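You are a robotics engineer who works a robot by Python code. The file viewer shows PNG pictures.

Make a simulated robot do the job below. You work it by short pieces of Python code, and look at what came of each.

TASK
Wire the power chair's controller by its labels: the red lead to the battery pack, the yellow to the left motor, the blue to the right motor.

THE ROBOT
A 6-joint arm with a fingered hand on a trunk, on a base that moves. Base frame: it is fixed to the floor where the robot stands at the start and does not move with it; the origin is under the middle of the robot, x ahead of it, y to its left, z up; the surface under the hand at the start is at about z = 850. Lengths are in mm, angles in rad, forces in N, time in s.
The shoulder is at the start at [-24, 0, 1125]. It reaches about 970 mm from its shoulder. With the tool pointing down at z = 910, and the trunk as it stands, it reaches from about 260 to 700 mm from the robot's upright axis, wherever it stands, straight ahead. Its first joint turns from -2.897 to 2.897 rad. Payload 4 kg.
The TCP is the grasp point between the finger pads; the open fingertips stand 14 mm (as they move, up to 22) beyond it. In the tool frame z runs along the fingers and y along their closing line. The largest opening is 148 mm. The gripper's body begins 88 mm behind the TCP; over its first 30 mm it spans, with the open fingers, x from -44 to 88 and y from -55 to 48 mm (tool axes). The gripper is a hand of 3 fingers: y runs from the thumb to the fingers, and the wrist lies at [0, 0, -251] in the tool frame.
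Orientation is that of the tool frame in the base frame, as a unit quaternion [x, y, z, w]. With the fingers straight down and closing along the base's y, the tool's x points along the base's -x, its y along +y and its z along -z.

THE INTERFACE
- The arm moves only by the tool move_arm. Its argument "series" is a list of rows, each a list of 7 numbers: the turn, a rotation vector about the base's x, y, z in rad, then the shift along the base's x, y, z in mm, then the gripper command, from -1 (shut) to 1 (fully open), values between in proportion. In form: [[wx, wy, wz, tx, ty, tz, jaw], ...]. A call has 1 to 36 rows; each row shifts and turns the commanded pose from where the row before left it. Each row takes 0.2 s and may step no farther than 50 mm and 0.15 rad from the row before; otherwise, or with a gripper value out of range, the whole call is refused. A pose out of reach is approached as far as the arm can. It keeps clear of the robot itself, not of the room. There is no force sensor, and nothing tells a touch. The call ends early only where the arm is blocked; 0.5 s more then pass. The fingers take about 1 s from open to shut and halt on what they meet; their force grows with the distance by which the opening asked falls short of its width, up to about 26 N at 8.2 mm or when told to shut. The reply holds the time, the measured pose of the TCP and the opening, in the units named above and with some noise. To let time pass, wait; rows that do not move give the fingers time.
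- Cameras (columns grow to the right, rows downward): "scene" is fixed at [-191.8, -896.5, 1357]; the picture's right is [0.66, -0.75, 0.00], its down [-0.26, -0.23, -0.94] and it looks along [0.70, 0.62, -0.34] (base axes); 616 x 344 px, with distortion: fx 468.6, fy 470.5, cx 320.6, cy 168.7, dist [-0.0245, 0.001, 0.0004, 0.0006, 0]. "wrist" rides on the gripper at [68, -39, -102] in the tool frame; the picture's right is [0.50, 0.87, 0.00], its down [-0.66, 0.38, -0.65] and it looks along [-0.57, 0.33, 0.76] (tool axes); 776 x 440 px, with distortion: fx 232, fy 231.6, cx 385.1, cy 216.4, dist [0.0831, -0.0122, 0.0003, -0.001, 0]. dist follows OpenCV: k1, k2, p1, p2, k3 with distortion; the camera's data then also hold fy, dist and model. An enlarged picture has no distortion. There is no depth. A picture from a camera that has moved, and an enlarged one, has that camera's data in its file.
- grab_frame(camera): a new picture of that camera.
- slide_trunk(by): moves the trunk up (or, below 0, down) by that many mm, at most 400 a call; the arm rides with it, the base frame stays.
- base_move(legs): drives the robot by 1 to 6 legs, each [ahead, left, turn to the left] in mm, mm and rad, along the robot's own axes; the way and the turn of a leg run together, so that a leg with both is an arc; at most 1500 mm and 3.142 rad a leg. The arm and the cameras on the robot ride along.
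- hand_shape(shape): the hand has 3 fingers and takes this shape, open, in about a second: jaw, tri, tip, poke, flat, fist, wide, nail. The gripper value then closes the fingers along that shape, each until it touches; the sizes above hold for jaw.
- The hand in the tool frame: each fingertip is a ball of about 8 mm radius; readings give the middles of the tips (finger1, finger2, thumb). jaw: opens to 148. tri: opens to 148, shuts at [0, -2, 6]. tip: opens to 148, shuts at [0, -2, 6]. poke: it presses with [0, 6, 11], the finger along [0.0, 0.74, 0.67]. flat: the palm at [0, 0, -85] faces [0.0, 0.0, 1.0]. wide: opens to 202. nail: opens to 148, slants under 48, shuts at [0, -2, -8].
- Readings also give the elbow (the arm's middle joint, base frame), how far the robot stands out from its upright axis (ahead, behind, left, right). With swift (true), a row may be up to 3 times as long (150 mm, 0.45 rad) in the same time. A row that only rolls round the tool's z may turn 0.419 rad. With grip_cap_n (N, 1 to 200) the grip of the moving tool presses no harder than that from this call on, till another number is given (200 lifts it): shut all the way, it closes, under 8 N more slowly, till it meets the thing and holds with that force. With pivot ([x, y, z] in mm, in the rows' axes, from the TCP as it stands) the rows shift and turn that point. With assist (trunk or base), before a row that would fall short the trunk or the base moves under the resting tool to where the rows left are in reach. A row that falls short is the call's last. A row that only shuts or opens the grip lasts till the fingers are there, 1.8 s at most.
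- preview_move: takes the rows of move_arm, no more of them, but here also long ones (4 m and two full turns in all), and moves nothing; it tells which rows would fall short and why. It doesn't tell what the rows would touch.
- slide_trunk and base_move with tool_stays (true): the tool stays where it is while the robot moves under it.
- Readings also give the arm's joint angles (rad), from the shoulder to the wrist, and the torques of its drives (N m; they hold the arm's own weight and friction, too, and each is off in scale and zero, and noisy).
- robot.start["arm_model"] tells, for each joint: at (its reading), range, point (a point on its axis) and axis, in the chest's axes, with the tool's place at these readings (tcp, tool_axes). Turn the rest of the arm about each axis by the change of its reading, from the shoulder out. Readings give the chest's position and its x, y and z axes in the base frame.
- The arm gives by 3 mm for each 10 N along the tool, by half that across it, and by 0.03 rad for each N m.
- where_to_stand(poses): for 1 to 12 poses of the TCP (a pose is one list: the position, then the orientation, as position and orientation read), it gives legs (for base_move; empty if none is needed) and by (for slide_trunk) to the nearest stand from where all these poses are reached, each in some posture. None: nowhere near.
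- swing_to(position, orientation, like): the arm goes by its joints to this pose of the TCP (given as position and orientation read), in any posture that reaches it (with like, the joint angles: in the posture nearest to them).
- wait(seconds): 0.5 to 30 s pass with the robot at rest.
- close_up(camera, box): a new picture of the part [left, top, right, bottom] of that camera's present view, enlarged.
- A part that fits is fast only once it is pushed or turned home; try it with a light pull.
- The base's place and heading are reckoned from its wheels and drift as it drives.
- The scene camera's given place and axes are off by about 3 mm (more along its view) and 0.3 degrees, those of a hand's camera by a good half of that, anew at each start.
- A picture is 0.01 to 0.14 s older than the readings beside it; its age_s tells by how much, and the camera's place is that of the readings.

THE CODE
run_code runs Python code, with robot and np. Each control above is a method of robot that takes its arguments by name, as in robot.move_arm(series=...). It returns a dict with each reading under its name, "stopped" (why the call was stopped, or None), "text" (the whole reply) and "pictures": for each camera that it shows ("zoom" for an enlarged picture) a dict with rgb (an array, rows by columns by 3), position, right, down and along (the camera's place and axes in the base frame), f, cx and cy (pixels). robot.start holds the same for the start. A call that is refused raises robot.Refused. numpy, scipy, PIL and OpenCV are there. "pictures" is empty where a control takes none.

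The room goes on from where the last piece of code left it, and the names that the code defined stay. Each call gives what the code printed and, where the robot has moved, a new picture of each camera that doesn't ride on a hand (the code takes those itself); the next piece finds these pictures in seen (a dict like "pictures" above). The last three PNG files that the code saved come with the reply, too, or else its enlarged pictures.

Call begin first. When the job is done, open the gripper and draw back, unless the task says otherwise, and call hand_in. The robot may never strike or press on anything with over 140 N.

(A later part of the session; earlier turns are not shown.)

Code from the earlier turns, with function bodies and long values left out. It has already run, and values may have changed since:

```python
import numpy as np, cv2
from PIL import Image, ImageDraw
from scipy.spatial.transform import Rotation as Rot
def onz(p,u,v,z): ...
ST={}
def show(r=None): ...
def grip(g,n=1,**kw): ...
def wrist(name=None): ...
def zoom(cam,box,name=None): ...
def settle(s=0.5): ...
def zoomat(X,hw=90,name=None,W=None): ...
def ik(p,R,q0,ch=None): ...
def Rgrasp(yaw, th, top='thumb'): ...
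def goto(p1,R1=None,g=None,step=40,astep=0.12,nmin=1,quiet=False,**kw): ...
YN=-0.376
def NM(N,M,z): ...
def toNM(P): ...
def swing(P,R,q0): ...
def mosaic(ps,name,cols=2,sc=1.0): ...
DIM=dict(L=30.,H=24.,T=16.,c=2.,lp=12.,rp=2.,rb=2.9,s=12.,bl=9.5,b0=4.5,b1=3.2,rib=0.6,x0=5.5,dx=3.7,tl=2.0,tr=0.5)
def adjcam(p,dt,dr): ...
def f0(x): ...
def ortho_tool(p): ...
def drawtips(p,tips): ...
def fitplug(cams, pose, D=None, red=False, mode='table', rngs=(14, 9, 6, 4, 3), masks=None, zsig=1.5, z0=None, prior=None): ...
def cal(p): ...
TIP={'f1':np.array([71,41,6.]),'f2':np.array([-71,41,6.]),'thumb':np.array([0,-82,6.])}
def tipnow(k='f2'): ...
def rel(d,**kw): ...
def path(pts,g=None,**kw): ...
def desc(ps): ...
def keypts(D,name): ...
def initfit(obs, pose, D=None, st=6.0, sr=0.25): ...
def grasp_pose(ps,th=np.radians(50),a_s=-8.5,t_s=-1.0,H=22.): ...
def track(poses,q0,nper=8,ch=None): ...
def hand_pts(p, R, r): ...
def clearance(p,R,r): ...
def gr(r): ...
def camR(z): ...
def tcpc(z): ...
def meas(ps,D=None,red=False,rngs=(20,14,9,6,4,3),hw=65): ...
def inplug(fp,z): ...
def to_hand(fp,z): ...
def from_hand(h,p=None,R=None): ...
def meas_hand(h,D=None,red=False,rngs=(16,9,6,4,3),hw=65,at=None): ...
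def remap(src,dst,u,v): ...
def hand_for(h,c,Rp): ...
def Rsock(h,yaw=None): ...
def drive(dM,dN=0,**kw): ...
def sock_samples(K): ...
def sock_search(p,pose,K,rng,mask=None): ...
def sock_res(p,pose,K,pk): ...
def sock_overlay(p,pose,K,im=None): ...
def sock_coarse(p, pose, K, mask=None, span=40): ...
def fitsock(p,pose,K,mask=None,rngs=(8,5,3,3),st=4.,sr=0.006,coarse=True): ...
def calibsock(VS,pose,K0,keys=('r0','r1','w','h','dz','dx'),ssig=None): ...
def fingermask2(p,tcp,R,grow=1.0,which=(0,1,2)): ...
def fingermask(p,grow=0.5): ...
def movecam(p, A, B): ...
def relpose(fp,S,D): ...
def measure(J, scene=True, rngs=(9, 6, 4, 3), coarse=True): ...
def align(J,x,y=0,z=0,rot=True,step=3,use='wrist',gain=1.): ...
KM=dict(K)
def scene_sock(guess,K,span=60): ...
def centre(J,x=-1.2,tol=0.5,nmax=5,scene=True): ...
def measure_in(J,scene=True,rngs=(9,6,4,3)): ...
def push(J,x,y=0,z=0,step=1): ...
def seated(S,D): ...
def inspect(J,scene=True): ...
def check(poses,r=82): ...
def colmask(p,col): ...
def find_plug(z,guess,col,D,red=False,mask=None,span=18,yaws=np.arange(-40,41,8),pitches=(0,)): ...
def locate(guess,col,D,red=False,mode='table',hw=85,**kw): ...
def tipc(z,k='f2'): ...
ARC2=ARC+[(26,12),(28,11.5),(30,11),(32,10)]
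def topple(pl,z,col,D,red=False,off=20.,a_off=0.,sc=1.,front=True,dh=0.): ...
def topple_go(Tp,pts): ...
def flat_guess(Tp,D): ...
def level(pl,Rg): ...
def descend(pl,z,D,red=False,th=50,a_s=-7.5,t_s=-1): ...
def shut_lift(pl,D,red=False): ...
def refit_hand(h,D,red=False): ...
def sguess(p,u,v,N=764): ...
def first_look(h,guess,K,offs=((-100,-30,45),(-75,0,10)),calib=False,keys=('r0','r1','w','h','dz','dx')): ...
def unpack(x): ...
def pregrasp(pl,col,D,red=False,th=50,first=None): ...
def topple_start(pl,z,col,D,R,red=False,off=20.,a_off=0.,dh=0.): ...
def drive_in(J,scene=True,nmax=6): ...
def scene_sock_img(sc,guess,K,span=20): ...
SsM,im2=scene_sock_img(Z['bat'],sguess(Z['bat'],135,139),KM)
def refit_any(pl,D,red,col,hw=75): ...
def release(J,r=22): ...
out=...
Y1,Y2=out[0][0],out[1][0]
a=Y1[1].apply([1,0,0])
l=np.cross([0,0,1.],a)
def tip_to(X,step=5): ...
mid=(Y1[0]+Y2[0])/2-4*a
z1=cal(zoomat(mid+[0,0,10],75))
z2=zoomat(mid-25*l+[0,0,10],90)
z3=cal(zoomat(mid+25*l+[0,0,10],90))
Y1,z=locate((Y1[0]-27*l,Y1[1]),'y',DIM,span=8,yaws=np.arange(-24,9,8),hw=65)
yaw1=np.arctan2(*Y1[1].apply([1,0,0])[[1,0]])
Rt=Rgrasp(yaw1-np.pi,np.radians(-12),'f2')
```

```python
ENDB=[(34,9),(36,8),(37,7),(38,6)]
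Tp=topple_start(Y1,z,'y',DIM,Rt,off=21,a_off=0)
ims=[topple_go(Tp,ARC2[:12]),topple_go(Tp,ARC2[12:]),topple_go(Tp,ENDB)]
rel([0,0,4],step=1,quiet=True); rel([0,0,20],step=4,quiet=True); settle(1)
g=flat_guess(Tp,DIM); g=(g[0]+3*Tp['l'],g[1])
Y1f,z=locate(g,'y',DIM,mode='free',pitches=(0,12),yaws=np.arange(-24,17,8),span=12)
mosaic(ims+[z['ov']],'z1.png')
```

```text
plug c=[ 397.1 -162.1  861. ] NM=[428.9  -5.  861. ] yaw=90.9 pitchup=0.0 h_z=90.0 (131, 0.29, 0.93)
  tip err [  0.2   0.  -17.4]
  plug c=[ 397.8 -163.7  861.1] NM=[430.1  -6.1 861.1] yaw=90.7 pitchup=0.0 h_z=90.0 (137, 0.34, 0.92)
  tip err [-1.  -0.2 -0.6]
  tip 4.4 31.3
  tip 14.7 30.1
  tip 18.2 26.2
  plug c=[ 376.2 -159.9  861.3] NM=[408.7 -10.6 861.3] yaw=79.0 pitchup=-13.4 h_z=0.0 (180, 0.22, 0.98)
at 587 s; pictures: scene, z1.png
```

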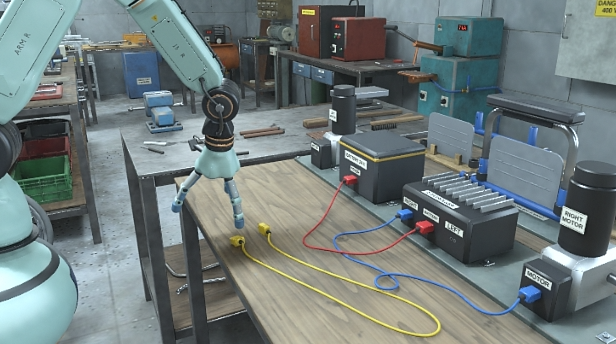

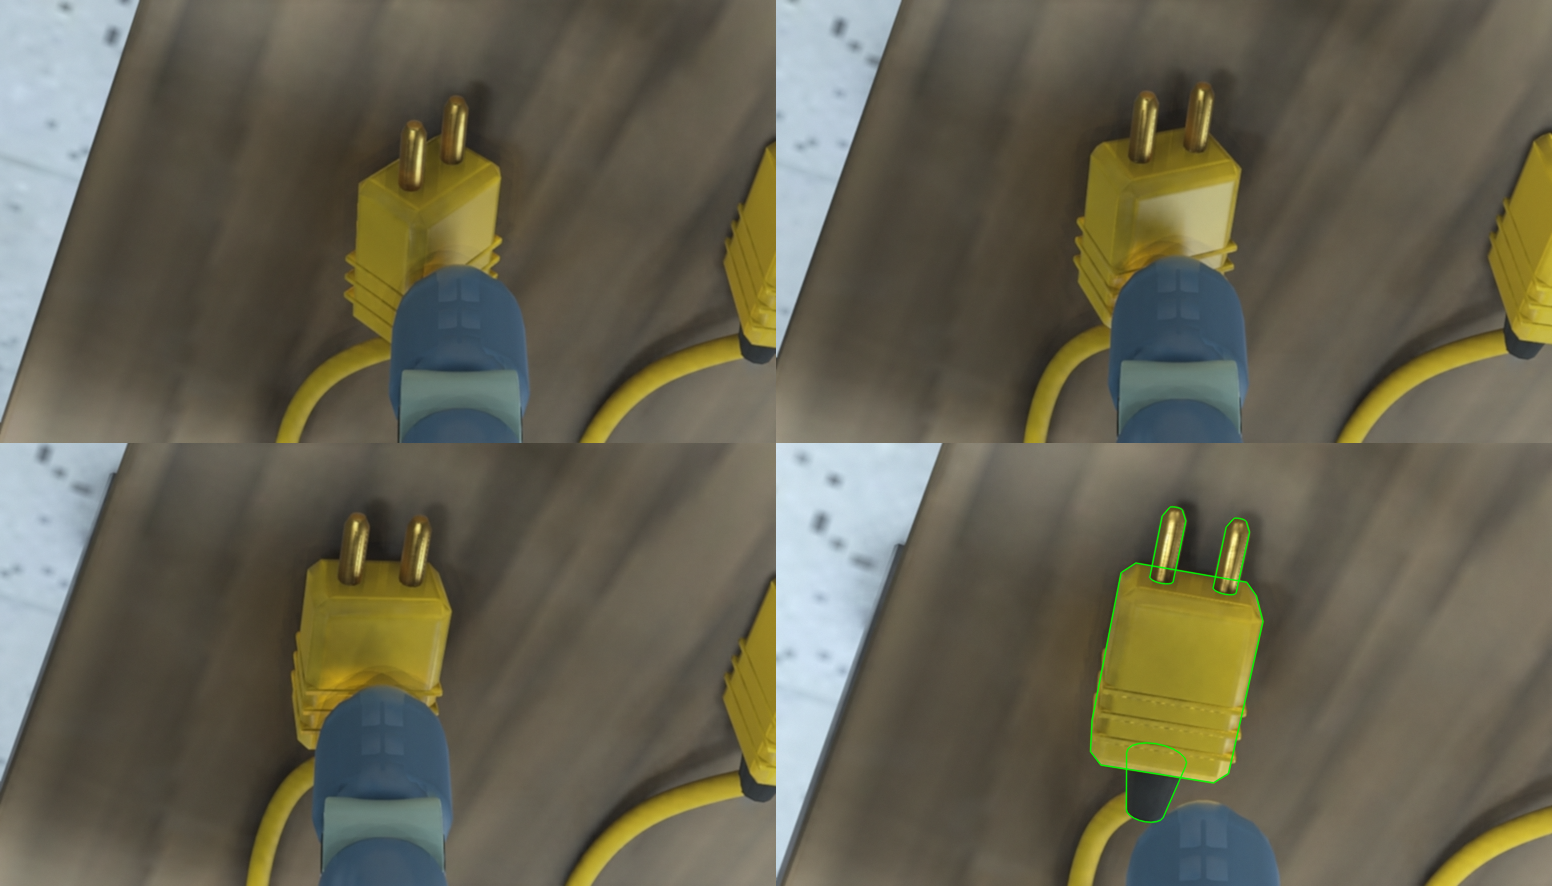

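```python
goto([440,-110,1000],quiet=True); goto([470,-130,1110],g=gr(40),quiet=True)
Pg,Rg=grasp_pose(Y1f,np.radians(60),a_s=-6.5,t_s=0)
q,e=ik(Pg,Rg,[0.8,0.5,0,2.0,-1.8,-1.3,1.9]); print(q,e)
SM=(NM(771,335,905),Rot.from_euler('z',YN))
Hn=(Rg.inv().apply(Y1f[0]-Pg),Rg.inv()*Y1f[1])
Pi,Ri=hand_for(Hn,SM[0]+NM(-15,0,0),Rsock(Hn)); Pm,Rm2=hand_for(Hn,NM(540,150,970),Rot.from_euler('z',0.6)*Rot.from_euler('y',0.1))
print(track([(Pg,Rg),(Pg+[0,0,80],Rg),(Pm,Rm2),(Pi+NM(-90,-10,45),Ri),(Pi,Ri)],q,4).round(2))
swing([470,-150,1110],Rgrasp(np.radians(50),np.radians(45),'f1'),[0.7,0.25,0,1.8,-2.0,-1.1,2.3])
Y1f,z2=pregrasp(Y1f,'y',DIM,th=60,first=np.array([0,0,0.]))
mosaic([z2['ov']],'z1.png',1)
```

```text
[ 0.812  0.803  0.     1.74  -2.37  -1.22   1.426] 4.2270763007537745e-13
[[ 0.82  0.76  0.    1.75 -2.38 -1.24  1.45  0.  ]
 [ 0.82  0.72  0.    1.76 -2.39 -1.27  1.47  0.  ]
 [ 0.82  0.68  0.    1.76 -2.4  -1.3   1.49  0.  ]
 [ 0.83  0.64  0.    1.76 -2.41 -1.33  1.52  0.  ]
 [ 0.77  0.6   0.    1.83 -2.22 -1.24  1.6   0.  ]
 [ 0.7   0.56  0.    1.9  -2.01 -1.13  1.66  0.  ]
 [ 0.61  0.52  0.    1.97 -1.77 -1.    1.7   0.  ]
 [ 0.5   0.49  0.    2.01 -1.5  -0.86  1.71  0.  ]
 [ 0.33  0.49  0.    2.06 -1.02 -0.69  1.55  0.  ]
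 [ 0.13  0.52  0.    2.02 -0.41 -0.56  1.27  0.  ]
 [-0.05  0.6   0.    1.88  0.32 -0.51  0.84  0.  ]
 [-0.19  0.74  0.    1.62  1.03 -0.58  0.39  0.  ]
 [-0.17  0.8   0.    1.53  1.05 -0.56  0.35  0.  ]
 [-0.15  0.86  0.    1.43  1.08 -0.53  0.29  0.  ]
 [-0.14  0.93  0.    1.32  1.13 -0.5   0.22  0.  ]
 [-0.13  1.    0.    1.2   1.2  -0.47  0.13  0.  ]]
ik [ 0.76  0.31  0.    1.77 -2.19 -1.23  2.09] 0.0
t 593.8 pos [470.0, -148.5, 1112.4] q [0.706, 0.595, 0.378, -0.064] w 64.0 stop None
  tips [[34.7, 19.3, 6.0], [-35.4, 20.3, 6.9], [0.3, -39.7, 6.3]] J [0.756, 0.307, 0.0, 1.777, -2.187, -1.229, 2.086] base [15.4, 39.9, -0.004] trunk [-275.0, 42.0]
ik err 0.0 min|J6| 1.23 J5 -2.42 -2.19 J7 1.46 2.09 max step 0.1 end [ 0.82  0.74  0.    1.75 -2.39 -1.26  1.46]
clear (27.5, 5, 7)
  plug c=[ 375.5 -159.3  860.8] NM=[407.7 -10.3 860.8] yaw=79.2 pitchup=-13.3 h_z=0.3 (163, 0.15, 1.0)
at 597 s; pictures: scene, z1.png
```

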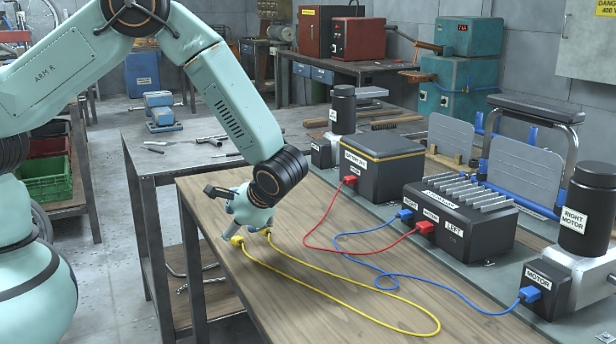

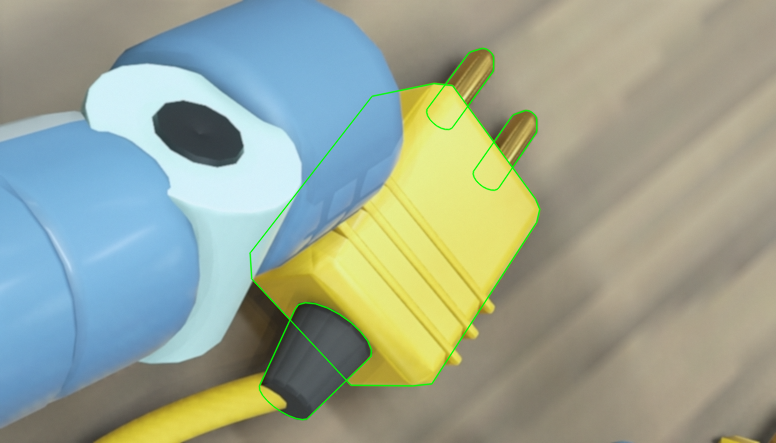

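```python
Y1f,z=descend(Y1f,z2,DIM,th=59,a_s=-6.5,t_s=-0.5)
rel([0,0,-1.0],nmin=1,quiet=True)
for r_ in (25,20,15,12.5):
    grip(gr(r_),2); print(r_,ST['r']['width'],ST['r']['fingertips'])
HY,fp,z0=refit_any(Y1f,DIM,False,'y')
rel([0,0,9],step=3,quiet=True); print(ST['r']['width'],ST['r']['fingertips'])
HY,fp,z1=refit_any(from_hand(HY),DIM,False,'y')
mosaic([z['ov'],z0['ov'],z1['ov']],'z1.png')
```

```text
plug c=[ 375.9 -159.1  861.4] NM=[408.  -10.  861.4] yaw=79.0 pitchup=-13.3 h_z=0.1 (205, 0.19, 0.99)
  err [ -0.1   0.8 -12.4]
  plug c=[ 375.  -159.   862.6] NM=[407.1 -10.2 862.6] yaw=79.2 pitchup=-13.4 h_z=0.3 (206, 0.21, 0.99)
  err [ 0.5  0.1 -2.3]
  plug c=[ 375.  -159.6  860.5] NM=[407.4 -10.7 860.5] yaw=79.1 pitchup=-13.3 h_z=0.3 (201, 0.19, 1.0)
  tips in plug frame: top [14.   0.4 34.1] right [ -7.9 -24.1  -2.9] left [-8.7 25.2 -3.5] theta 59.3
  err [ 0.2 -0.3 -0.8]
25 33.4 [[22.8, 13.0, 6.2], [-23.6, 14.2, 6.5], [0.6, -25.9, 6.0]]
20 23.7 [[17.6, 9.5, 6.2], [-18.3, 11.3, 6.6], [0.7, -20.2, 5.9]]
15 22.9 [[3.2, 2.8, -0.9], [-9.9, 12.2, 3.2], [0.7, -18.2, 5.0]]
12.5 21.8 [[3.4, 3.1, -0.6], [-9.8, 11.7, 4.6], [0.7, -18.2, 5.0]]
[111, 70, 69, 67, 67, 64, 61, 49]
  plug c=[ 375.1 -159.8  862.3] NM=[407.6 -10.9 862.3] yaw=81.4 pitchup=-21.9 h_z=0.1 (116, 0.18, 0.96)
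  tips in plug frame: top [-5.9 -0.8 14.5] right [ -5.7 -14.2   5.4] left [-4.9 16.5  0.6] theta 68.0
22.0 [[2.0, 1.3, -1.3], [-12.8, 10.1, 3.7], [-0.6, -18.4, 5.5]]
[110, 110, 110, 110, 109, 70, 69, 69]
  plug c=[ 374.4 -160.7  871. ] NM=[407.3 -12.  871. ] yaw=81.5 pitchup=-23.1 h_z=2.0 (112, 0.2, 0.98)
  tips in plug frame: top [-7.3 -0.3 13.6] right [ -6.2 -15.5   4.1] left [-5.  15.5  1. ] theta 68.9
at 609 s; pictures: scene, z1.png
```

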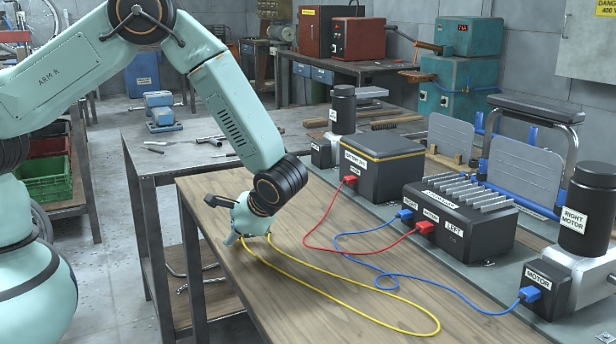

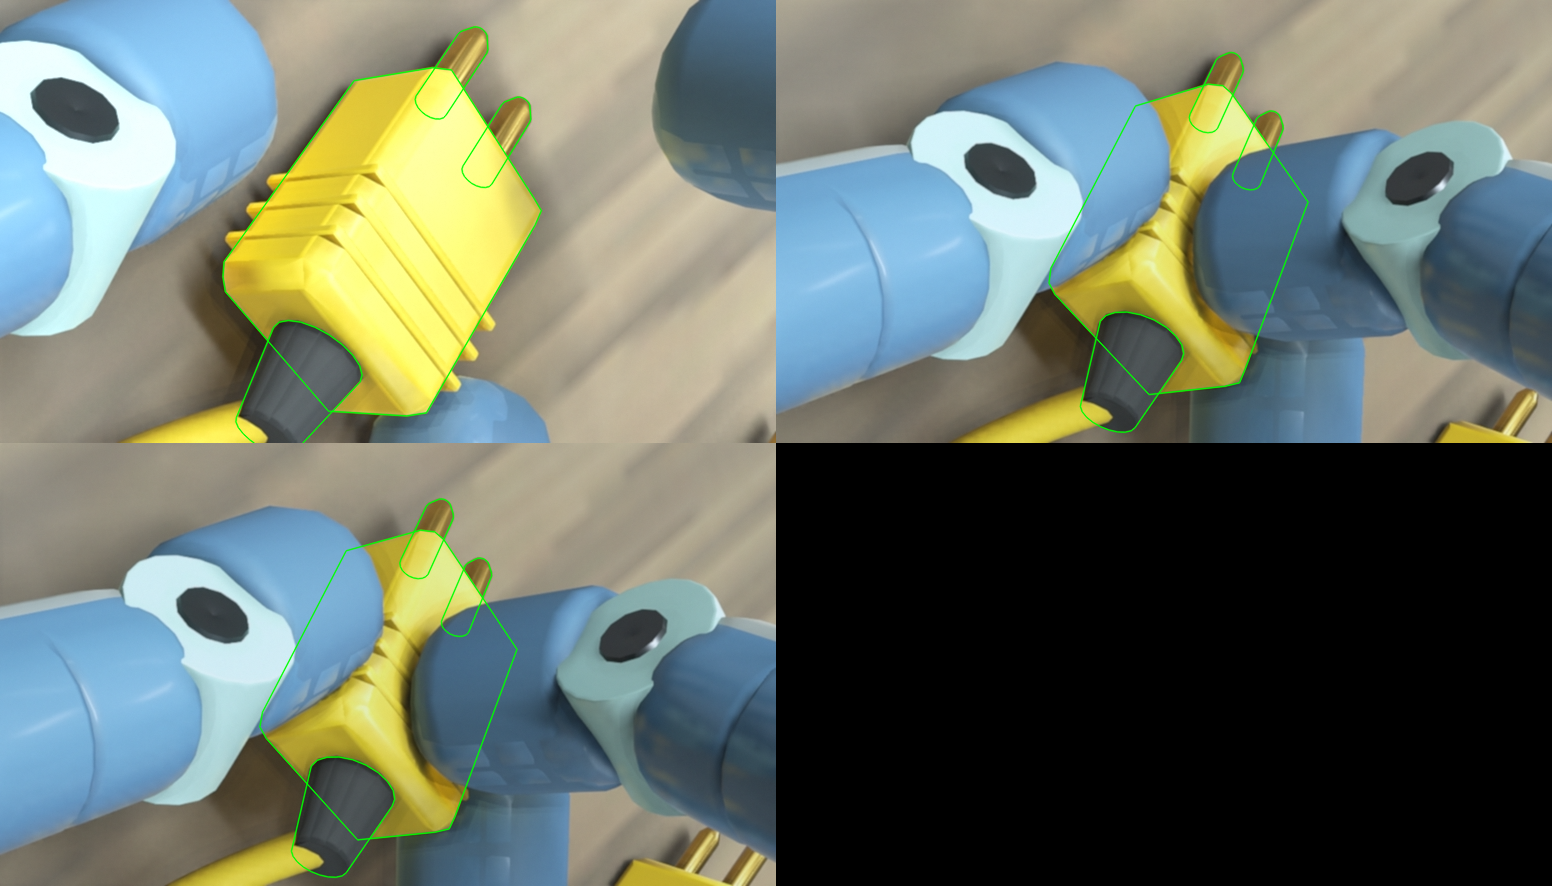

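```python
rel([10,0,45],step=8,quiet=True)
HY,fp,z=meas_hand(HY,DIM,False,hw=75,rngs=(9,6,4,3)); inplug(fp,z)
Pm,Rm2=hand_for(HY,NM(500,150,950),Rot.from_euler('z',0.75)*Rot.from_euler('y',0.2))
Pi,Ri=hand_for(HY,SM[0]+NM(-115,-15,45),Rsock(HY))
if check([(Pm,Rm2),(Pi,Ri)],22):
    goto(Pm,Rm2,step=12,astep=0.05,quiet=True)
    HY,fp,z1=meas_hand(HY,DIM,False,hw=75,rngs=(9,6,4,3))
    s1=zoom('scene',[200,130,480,340])
    goto(Pi,Ri,step=12,astep=0.05,quiet=True); show()
    HY,fp,z2=meas_hand(HY,DIM,False,hw=75,rngs=(9,6,4,3))
    mosaic([z1['ov'],s1,z2['ov'],wrist()],'z1.png')
```

```text
plug c=[ 386.7 -160.5  914.8] NM=[418.7  -7.3 914.8] yaw=81.5 pitchup=-23.6 h_z=1.8 (100, 0.3, 0.98) | change in hand [-0.1  0.1  0.3] [ 0.2 -0.4 -0.2]
  tips in plug frame: top [-6.3  0.1 12.7] right [ -5.1 -13.6   5.7] left [-5.2 15.6  1.2] theta 69.4
ik err 0.0 min|J6| 0.8 J5 -2.28 0.87 J7 0.58 1.55 max step 0.42 end [-0.22  0.78  0.    1.7   0.87 -0.83  0.58]
clear (57.5, 5, 7)
  plug c=[520.5 -43.4 951. ] NM=[500.1 150.7 951. ] yaw=44.4 pitchup=-11.1 h_z=-0.5 (114, 0.29, 1.0) | change in hand [ 0.3  1.  -0.4] [ 0.5  0.9 -1.1]
t 620.0 pos [721.2, 58.6, 961.0] q [0.821, 0.049, 0.506, 0.262] w 22.9 stop None
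  tips [[4.5, 1.7, 1.0], [-11.6, 11.2, 4.1], [0.9, -16.8, 3.0]] J [-0.223, 0.778, 0.0, 1.693, 0.873, -0.829, 0.576] base [15.4, 39.9, -0.004] trunk [-275.0, 42.0]
  plug c=[729.2  55.  951.1] NM=[658.1 318.9 951.1] yaw=-18.6 pitchup=0.7 h_z=-2.8 (121, 0.37, 0.99) | change in hand [0.2 0.  0.3] [ 0.7  0.8 -2.5]
at 620 s; pictures: scene, z1.png
```

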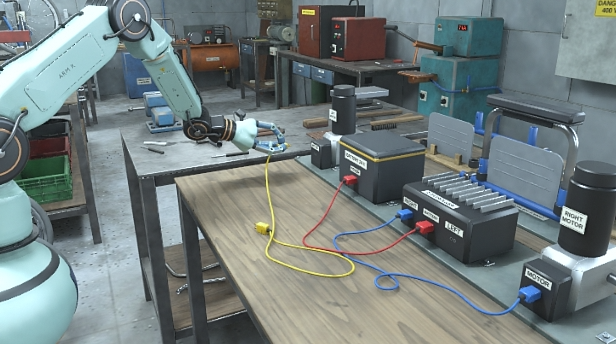

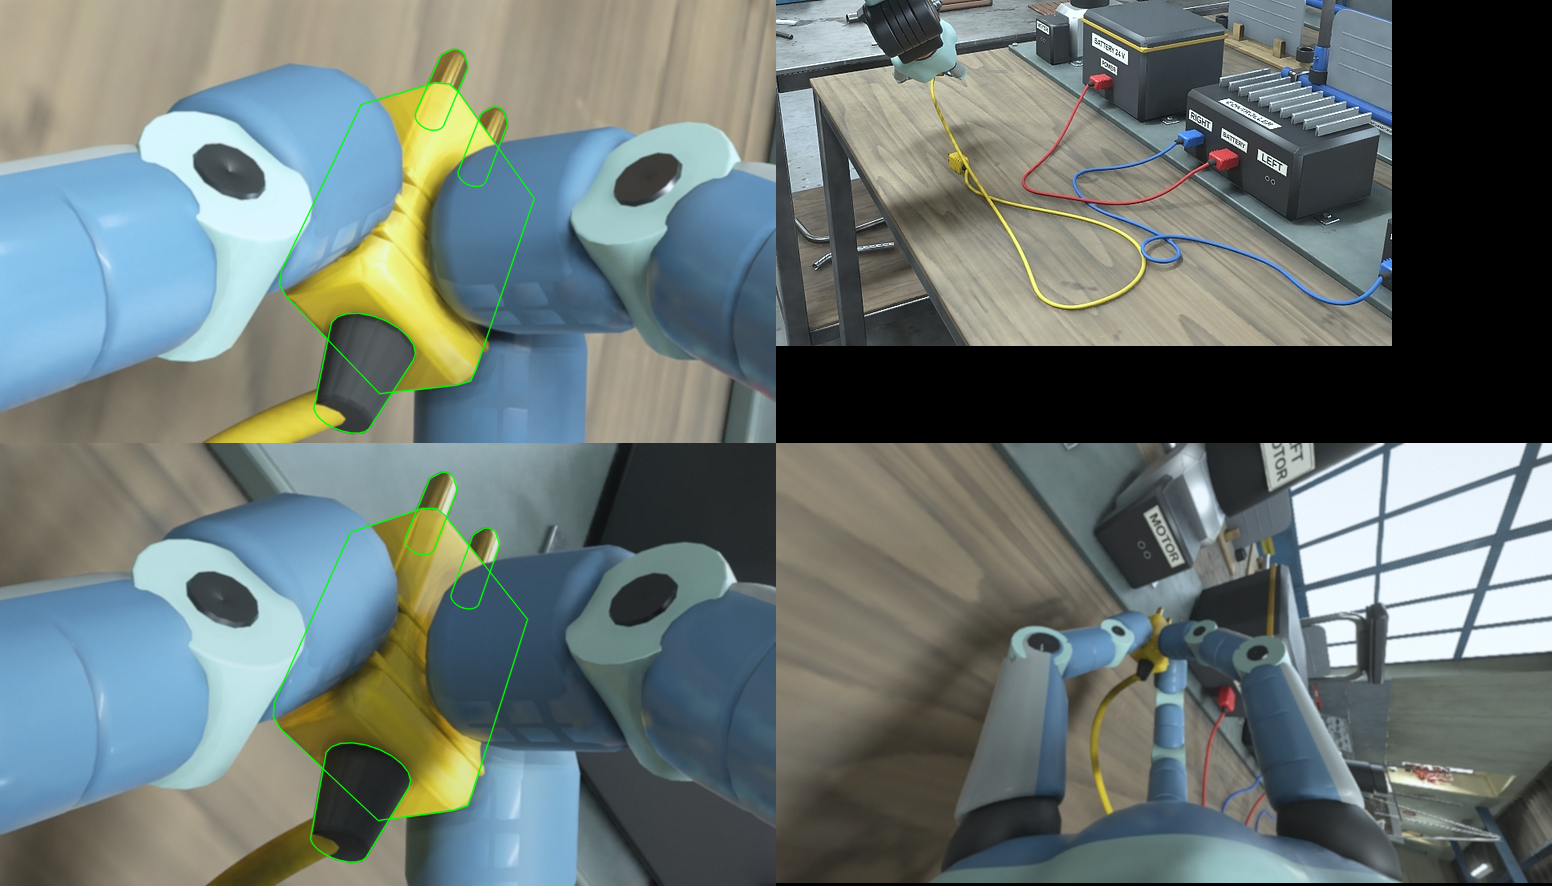

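```python
S,VS=first_look(HY,SM,KM,offs=((-100,-15,40),(-75,0,12)))
J=dict(h=HY,S=S,K=KM,D=DIM,red=False,Ss=SsM)
measure(J,scene=False)
align(J,-12,step=5); measure(J)
align(J,-3.5,use='both',step=2); measure(J)
```

```text
ik err 0.0 min|J6| 0.8 J5 0.88 0.95 J7 0.57 0.58 max step 0.01 end [-0.22  0.81  0.    1.62  0.95 -0.8   0.57]
clear (80.3, 8, 7)
  socket c=[841.6  28.2 905.6] NM=[772.5 335.3 905.6] yaw=-21.7 pitchup=0.2 h_z=0.1 (56, 60, 0.1)
ik err 0.0 min|J6| 0.77 J5 0.95 0.98 J7 0.52 0.56 max step 0.03 end [-0.21  0.93  0.    1.46  0.98 -0.77  0.52]
clear (53.0, 8, 7)
  socket c=[841.9  27.2 905. ] NM=[773.1 334.5 905. ] yaw=-21.8 pitchup=0.2 h_z=0.0 (56, 60, 0.08)
wrist: tip [-48.86   0.25  11.53] ang [ 0.  -0.2 -0.2] (56, 60, 0.06) (120, 0.32, 0.99) slip [-0.5  0.2 -0.3] [-0.3 -0.1 -0. ]
   move [ 36.9   -0.35 -11.41] turn 0.3
wrist: tip [-12.34   0.29   0.74] ang [-0.6 -0.3  0.3] (56, 57, 0.1) (122, 0.26, 0.99) slip [ 0.5  0.1 -0.3] [-0.4  0.1 -0.6]
both : tip [-12.27   0.25   0.69] ang [-0.6 -0.4  0.3] (135, 0.28, 0.99)
   move [ 8.84 -0.17 -0.47] turn 0.8
wrist: tip [-2.94 -0.86  0.03] ang [-0.7  0.4 -0.8] (45, 44, 0.14) (119, 0.28, 0.98) slip [-0.  -0.6  0.2] [-0.3 -0.5  0. ]
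both : tip [-2.9  -0.89  0.  ] ang [-0.7  0.4 -0.8] (132, 0.3, 0.98)
at 629 s; pictures: scene, z1.png
```

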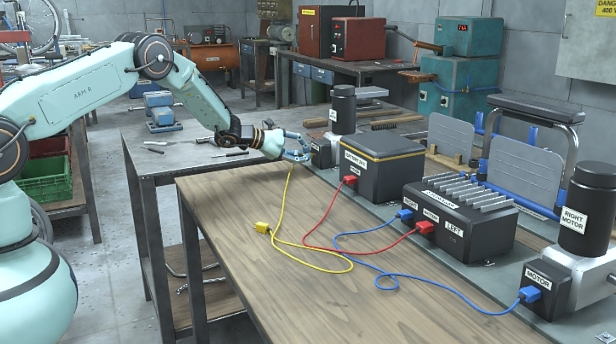

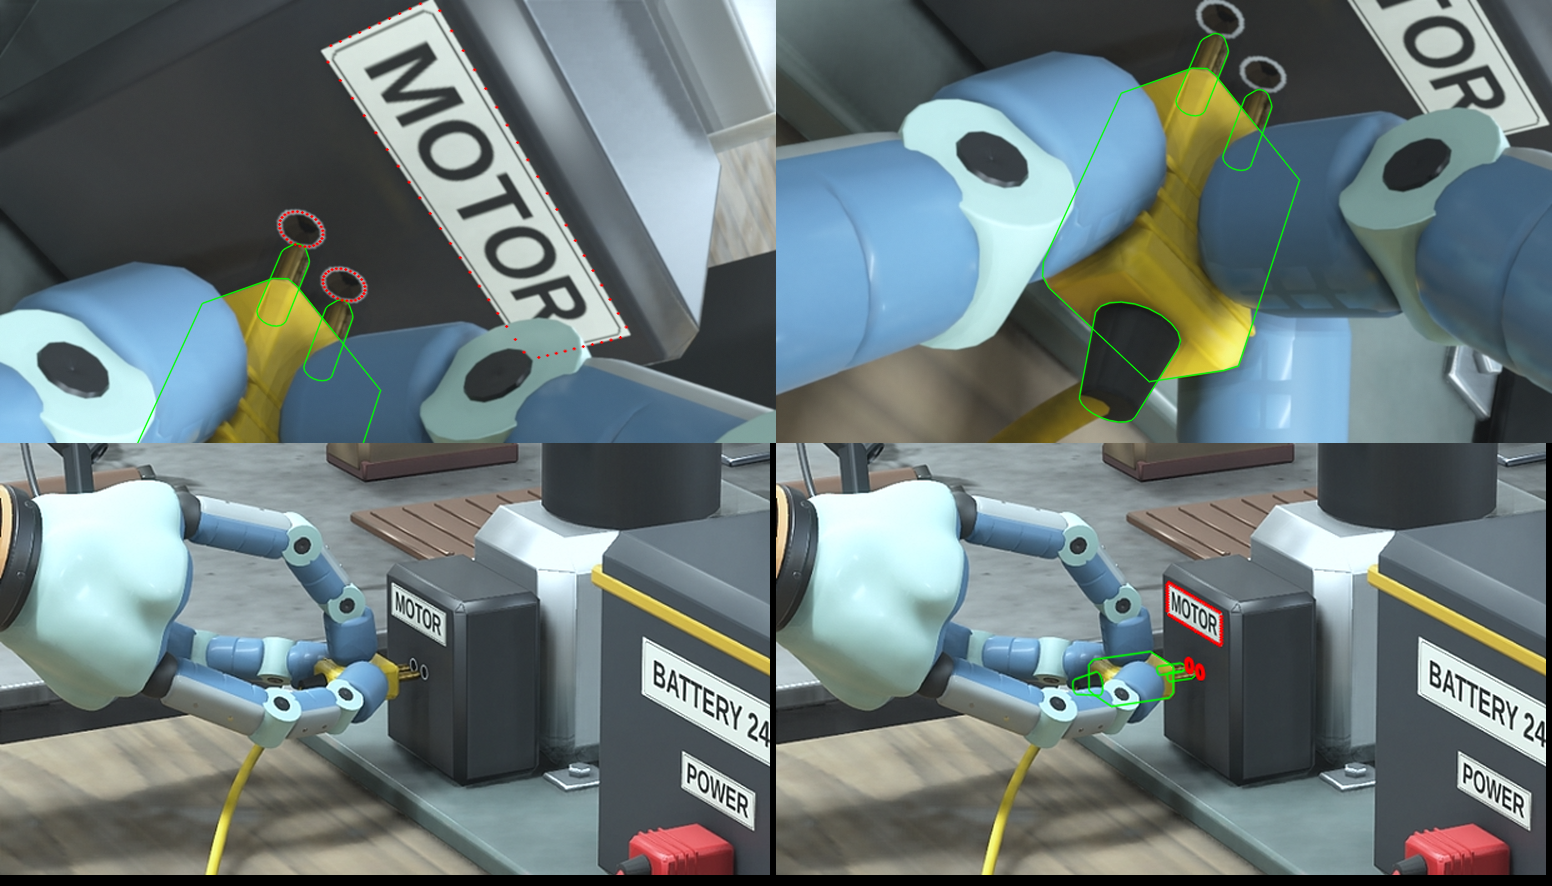

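```python
def drive_in(J,scene=True,nmax=6):
    push(J,4.2); t,an=measure_in(J,scene); tot=4.2
    if t[0]<1: return tot
    push(J,3); t,an=measure_in(J,scene); tot+=3
    if t[0]<3: return tot
    for i in range(nmax):
        h0=J['h']; d=3 if t[0]<10 else 1.5
        push(J,d,float(np.clip(0.3*an[2],-.6,.6)),float(np.clip(-0.5-0.35*(an[1]+0.5),-1,0.8))); t,an=measure_in(J,scene); tot+=d
        if t[0]>11.2 or np.linalg.norm(J['h'][0]-h0[0])>1.6 or abs(an[1])>4: break
    return tot
ok=centre(J); print(ok)
if ok: print(drive_in(J,nmax=5))
```

```text
move [ 1.7   0.71 -0.  ] turn 0.0
wrist: tip [-1.15 -0.04  0.12] ang [-1.   0.3 -0.8] (39, 43, 0.1) (115, 0.29, 0.97) slip [0.1 0.1 0.1] [-0.1  0.1 -0.3]
both : tip [-1.11 -0.07  0.09] ang [-1.   0.2 -0.8] (128, 0.3, 0.95)
True
tip [2.02 0.59 0.49] ang [-0.4 -1.1 -0.6] (39, 41, 0.12) (85, 0.22, 0.99) slip [ 0.2  0.2 -0.1] [-0.1  1.4  0.4] tcp [-31.6   1.2   9.7] tq [0.16, -20.26, -1.5, -9.02, -0.62, -0.77, 0.44]
tip [2.87 0.67 0.63] ang [-0.1 -0.5 -0.4] (29, 39, 0.09) (82, 0.23, 0.98) slip [-0.1  0.1 -0.1] [ 0.4 -0.4  0.2] tcp [-30.6   1.3  10.2] tq [0.33, -20.26, -2.16, -9.92, -0.85, -1.05, 0.46]
7.2
at 634 s; pictures: scene, z1.png
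```

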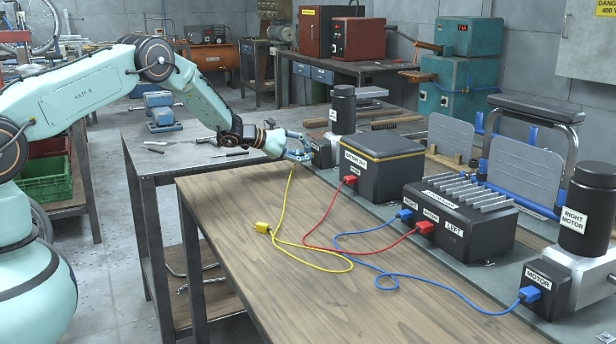

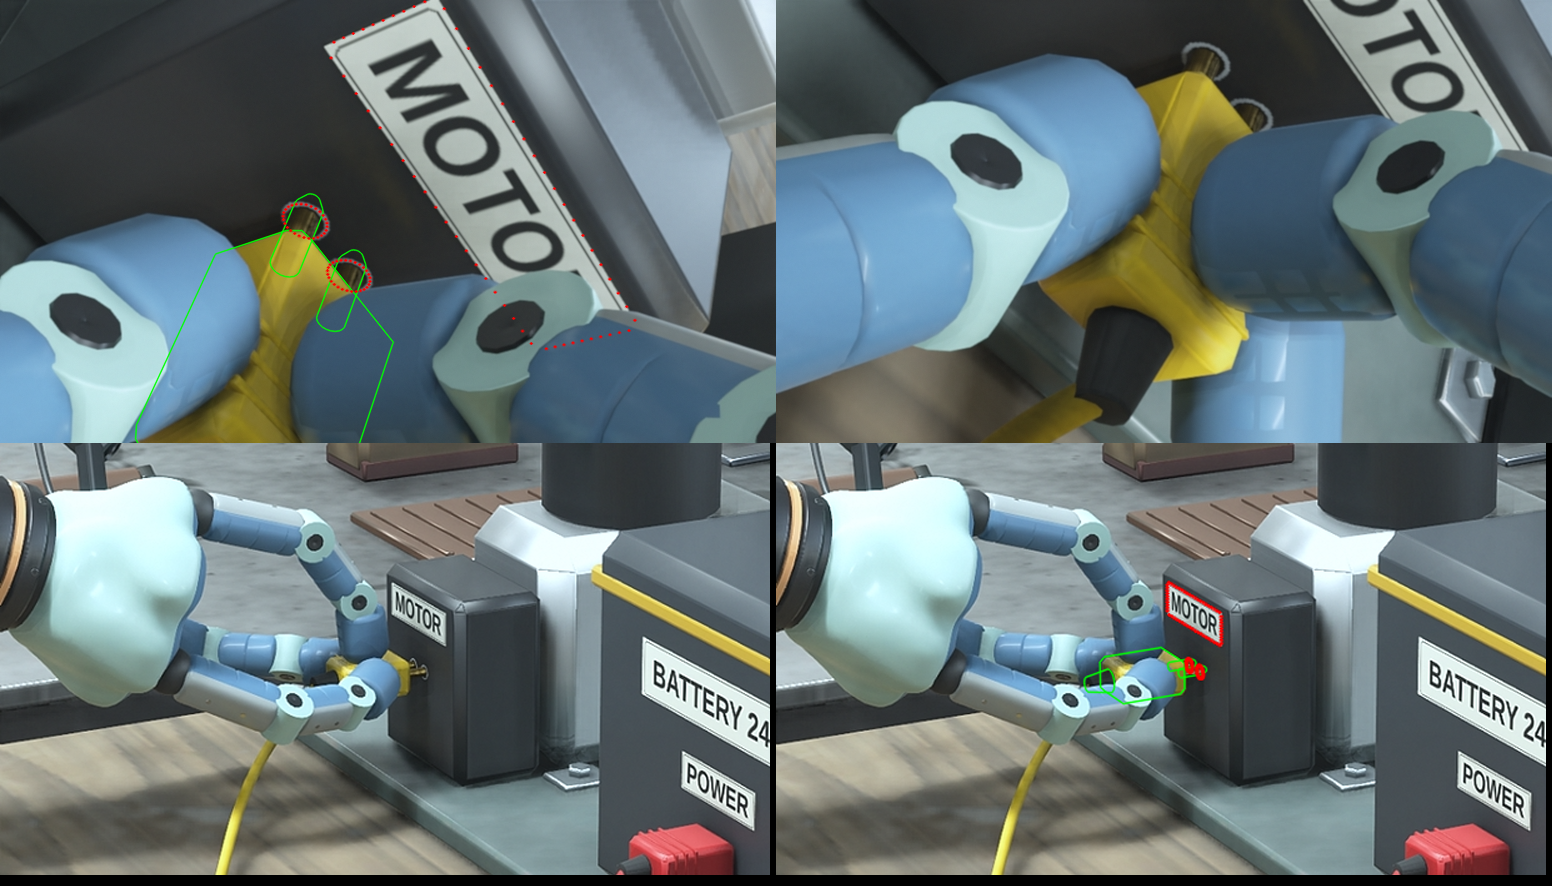

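```python
def drive_on(J,scene=True,nmax=6):
    t,an=J['tip'],J['an']; tot=0
    for i in range(nmax):
        h0=J['h']; d=3 if t[0]<10 else 1.5
        push(J,d,float(np.clip(0.3*an[2],-.6,.6)),float(np.clip(-0.5-0.35*(an[1]+0.5),-1,0.8))); t,an=measure_in(J,scene); tot+=d
        if t[0]>11.2 or np.linalg.norm(J['h'][0]-h0[0])>1.6 or abs(an[1])>4: break
    return tot
print(drive_on(J,nmax=5))
```

```text
tip [5.77 0.47 0.45] ang [ 0.1  0.3 -0.3] (5, 38, 0.13) (76, 0.26, 0.99) slip [-0.3  0.1 -0.3] [ 0.4 -0.6  0.1] tcp [-27.3   1.3  10.4] tq [1.46, -20.86, -2.25, -10.66, -0.85, -1.36, 0.43]
tip [6.95 0.74 0.66] ang [ 0.4 -0.6 -0.3] (0, 36, 0.05) (78, 0.24, 0.99) slip [-0.  -0.1 -0.3] [-0.4  0.7 -0.1] tcp [-25.8   1.3  10.2] tq [2.29, -20.81, -1.67, -11.96, -1.08, -1.34, 0.38]
tip [10.05  0.73  0.8 ] ang [ 0.2 -1.  -0.3] (0, 33, 0.04) (77, 0.24, 0.97) slip [-0.   0.2 -0.1] [-0.2  0.2 -0. ] tcp [-22.7   1.5  10.1] tq [1.6, -19.82, -1.94, -11.04, -1.0, -0.87, 0.39]
tip [11.13  0.71  0.81] ang [ 0.1 -1.1 -0.1] (0, 32, 0.06) (79, 0.23, 0.96) slip [ 0.1 -0.2  0.1] [ 0.1  0.2 -0.1] tcp [-21.7   1.2  10. ] tq [2.14, -19.93, -1.83, -10.77, -0.84, -0.88, 0.38]
tip [11.31  0.68  0.72] ang [ 0.1 -0.8  0.2] (0, 32, 0.04) (79, 0.21, 0.97) slip [-0.1  0.2 -0.2] [ 0.3 -0.1 -0.2] tcp [-21.4   1.3  10. ] tq [2.13, -19.18, -2.4, -11.21, -0.96, -0.84, 0.45]
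12.0
at 642 s; pictures: scene, z1.png
```

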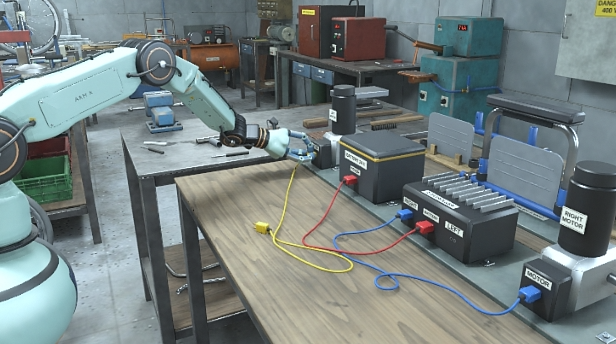

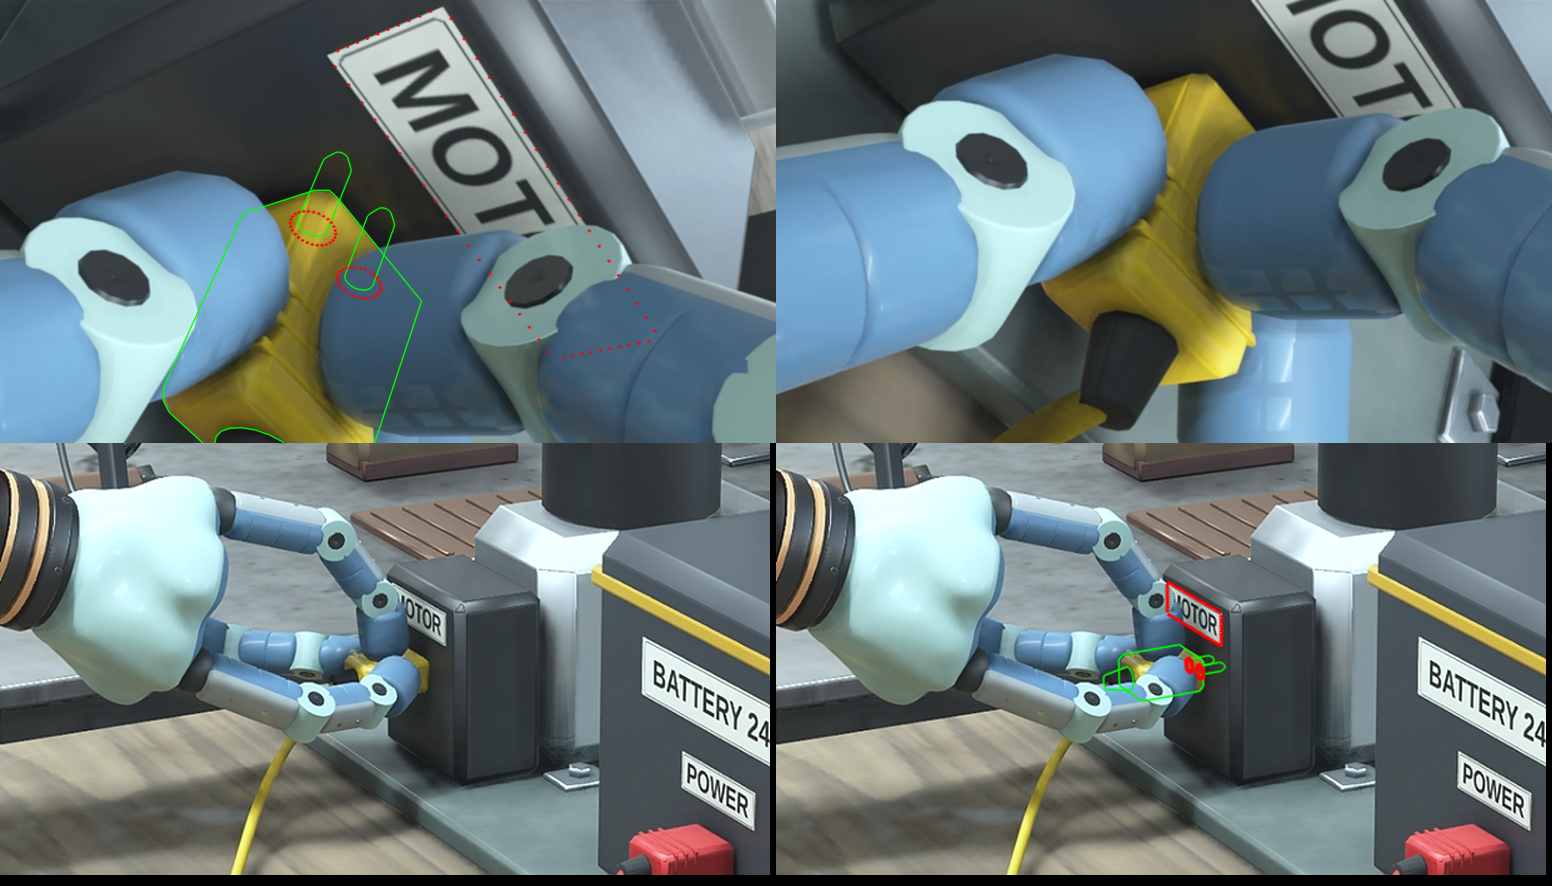

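```python
push(J,1.5); measure_in(J)
push(J,-9.5,0,1.5,step=2); t,an=measure_in(J)
if t[0]>10.9:
    push(J,2); release(J,22); JY1=dict(J)
```

```text
tip [11.4   0.69  0.72] ang [ 0.2 -0.6  0.2] (0, 32, 0.07) (79, 0.24, 0.97) slip [ 0.   0.  -0.2] [0.1 0.  0.1] tcp [-21.1   1.3  10.1] tq [2.64, -20.04, -1.91, -13.03, -1.37, -0.91, 0.45]
tip [11.34  0.58  0.56] ang [ 0.  -0.7 -0. ] (0, 33, 0.04) (76, 0.22, 0.97) slip [ 0.2 -0.1  1. ] [-0.2 -0.3 -0.2] tcp [-22.2   1.1  10. ] tq [-1.47, -18.01, -1.97, -6.08, 0.08, 0.05, 0.4]
[[22.3, 12.7, 5.7], [-22.9, 14.1, 4.8], [0.3, -26.4, 6.7]] [-0.04, -19.71, -2.33, -8.07, -0.32, -0.93, 0.43]
front face rel socket [-0.02  0.4   0.33] ang [-0.3 -0.7  0. ] (0, 57, 0.04) (108, 0.09, 0.98)
at 651 s; pictures: scene, z1.png
```

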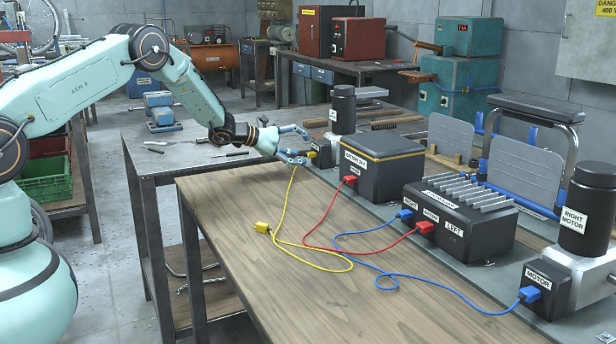

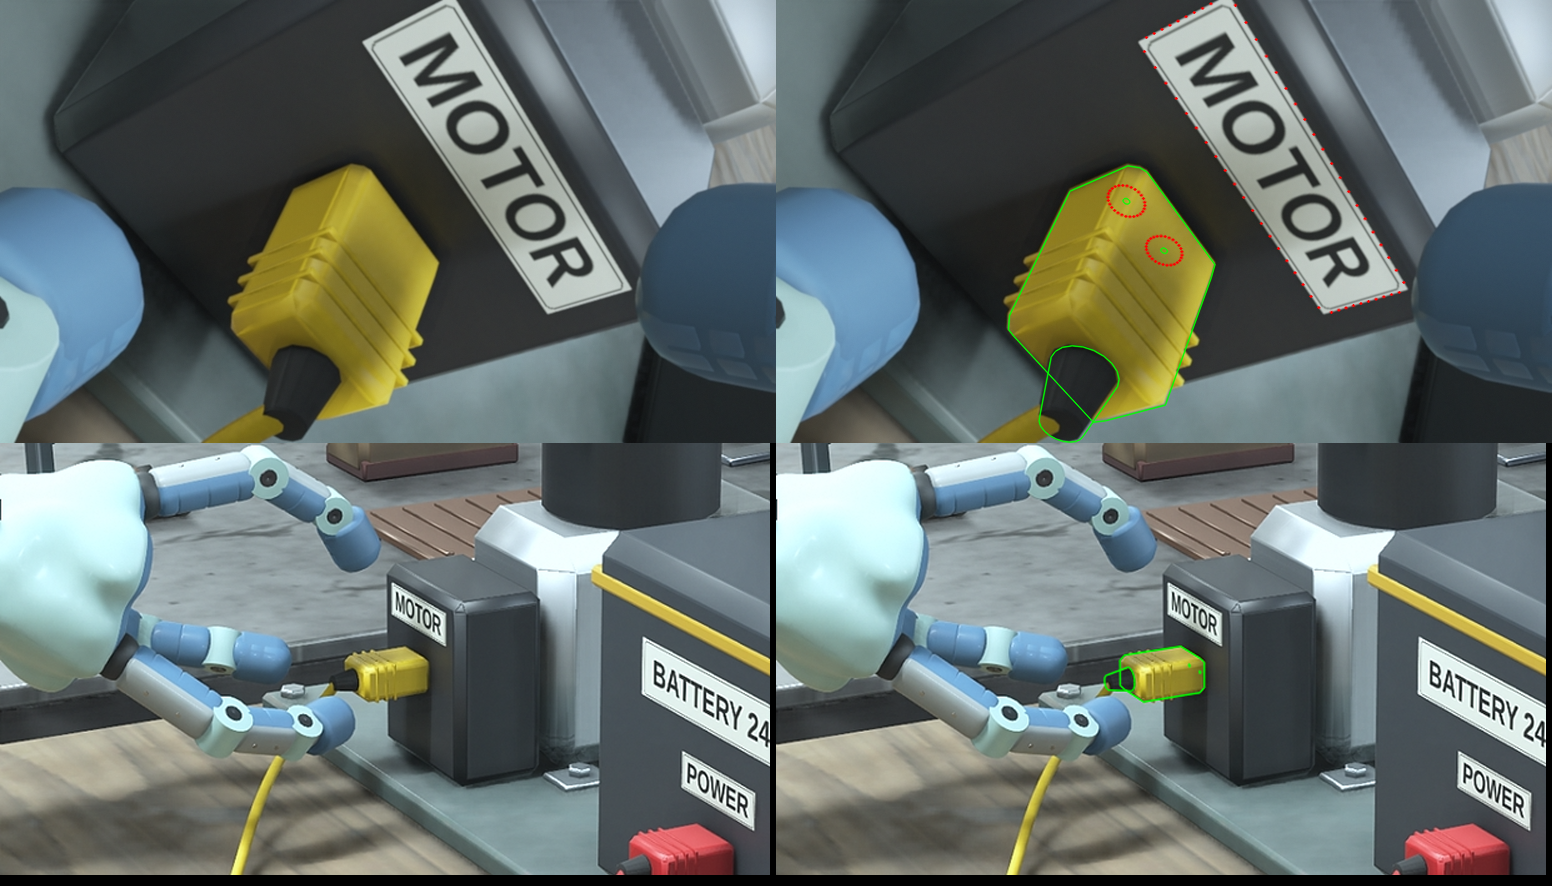

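```python
push(J,-30,0,40,step=10); rel(NM(-80,0,90),step=25,quiet=True)
goto(NM(560,120,1090),Rgrasp(YN,np.radians(60),'f1'),quiet=True); show()
Rt=Rgrasp(np.radians(-85),np.radians(-12),'f2'); tg=np.array([450,-160,850.])
swing([470,-90,1080],Rt,[0.3,0.3,0,1.7,0.3,0.9,0.0])
Pt=tg+[0,0,70]-Rt.apply(TIP['f2'])
plan=[(Pt+[0,0,40],Rt),(Pt,Rt)]
if check(plan,82):
    goto(*plan[0],g=1,quiet=True); goto(*plan[1],step=15,quiet=True); settle()
    z=cal(zoomat(tg+[0,0,11],110))
    mosaic([wrist(),z,zoom('scene',[240,195,400,290])],'z1.png')
```

```text
t 655.6 pos [564.2, -95.9, 1089.8] q [0.863, 0.064, 0.451, 0.217] w 64.2 stop None
  tips [[35.1, 19.6, 6.1], [-34.8, 20.1, 5.7], [0.0, -39.9, 6.0]] J [0.147, 0.159, 0.0, 2.231, 0.436, -0.45, 0.784] base [15.4, 39.9, -0.004] trunk [-275.0, 42.0]
ik [ 0.37  0.31  0.    1.61  0.25  1.2  -0.05] 0.0
t 658.4 pos [470.2, -88.9, 1079.0] q [0.839, 0.534, 0.049, -0.092] w 64.3 stop None
  tips [[35.1, 19.6, 6.1], [-34.8, 20.1, 5.7], [0.0, -39.9, 6.0]] J [0.375, 0.307, 0.0, 1.614, 0.255, 1.203, -0.047] base [15.4, 39.9, -0.004] trunk [-275.0, 42.0]
ik err 0.0 min|J6| 0.84 J5 0.26 0.32 J7 -0.16 -0.06 max step 0.05 end [ 0.36  0.44  0.    1.86  0.32  0.84 -0.16]
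clear (62.0, 5, 7)
at 661 s; pictures: scene, z1.png
```

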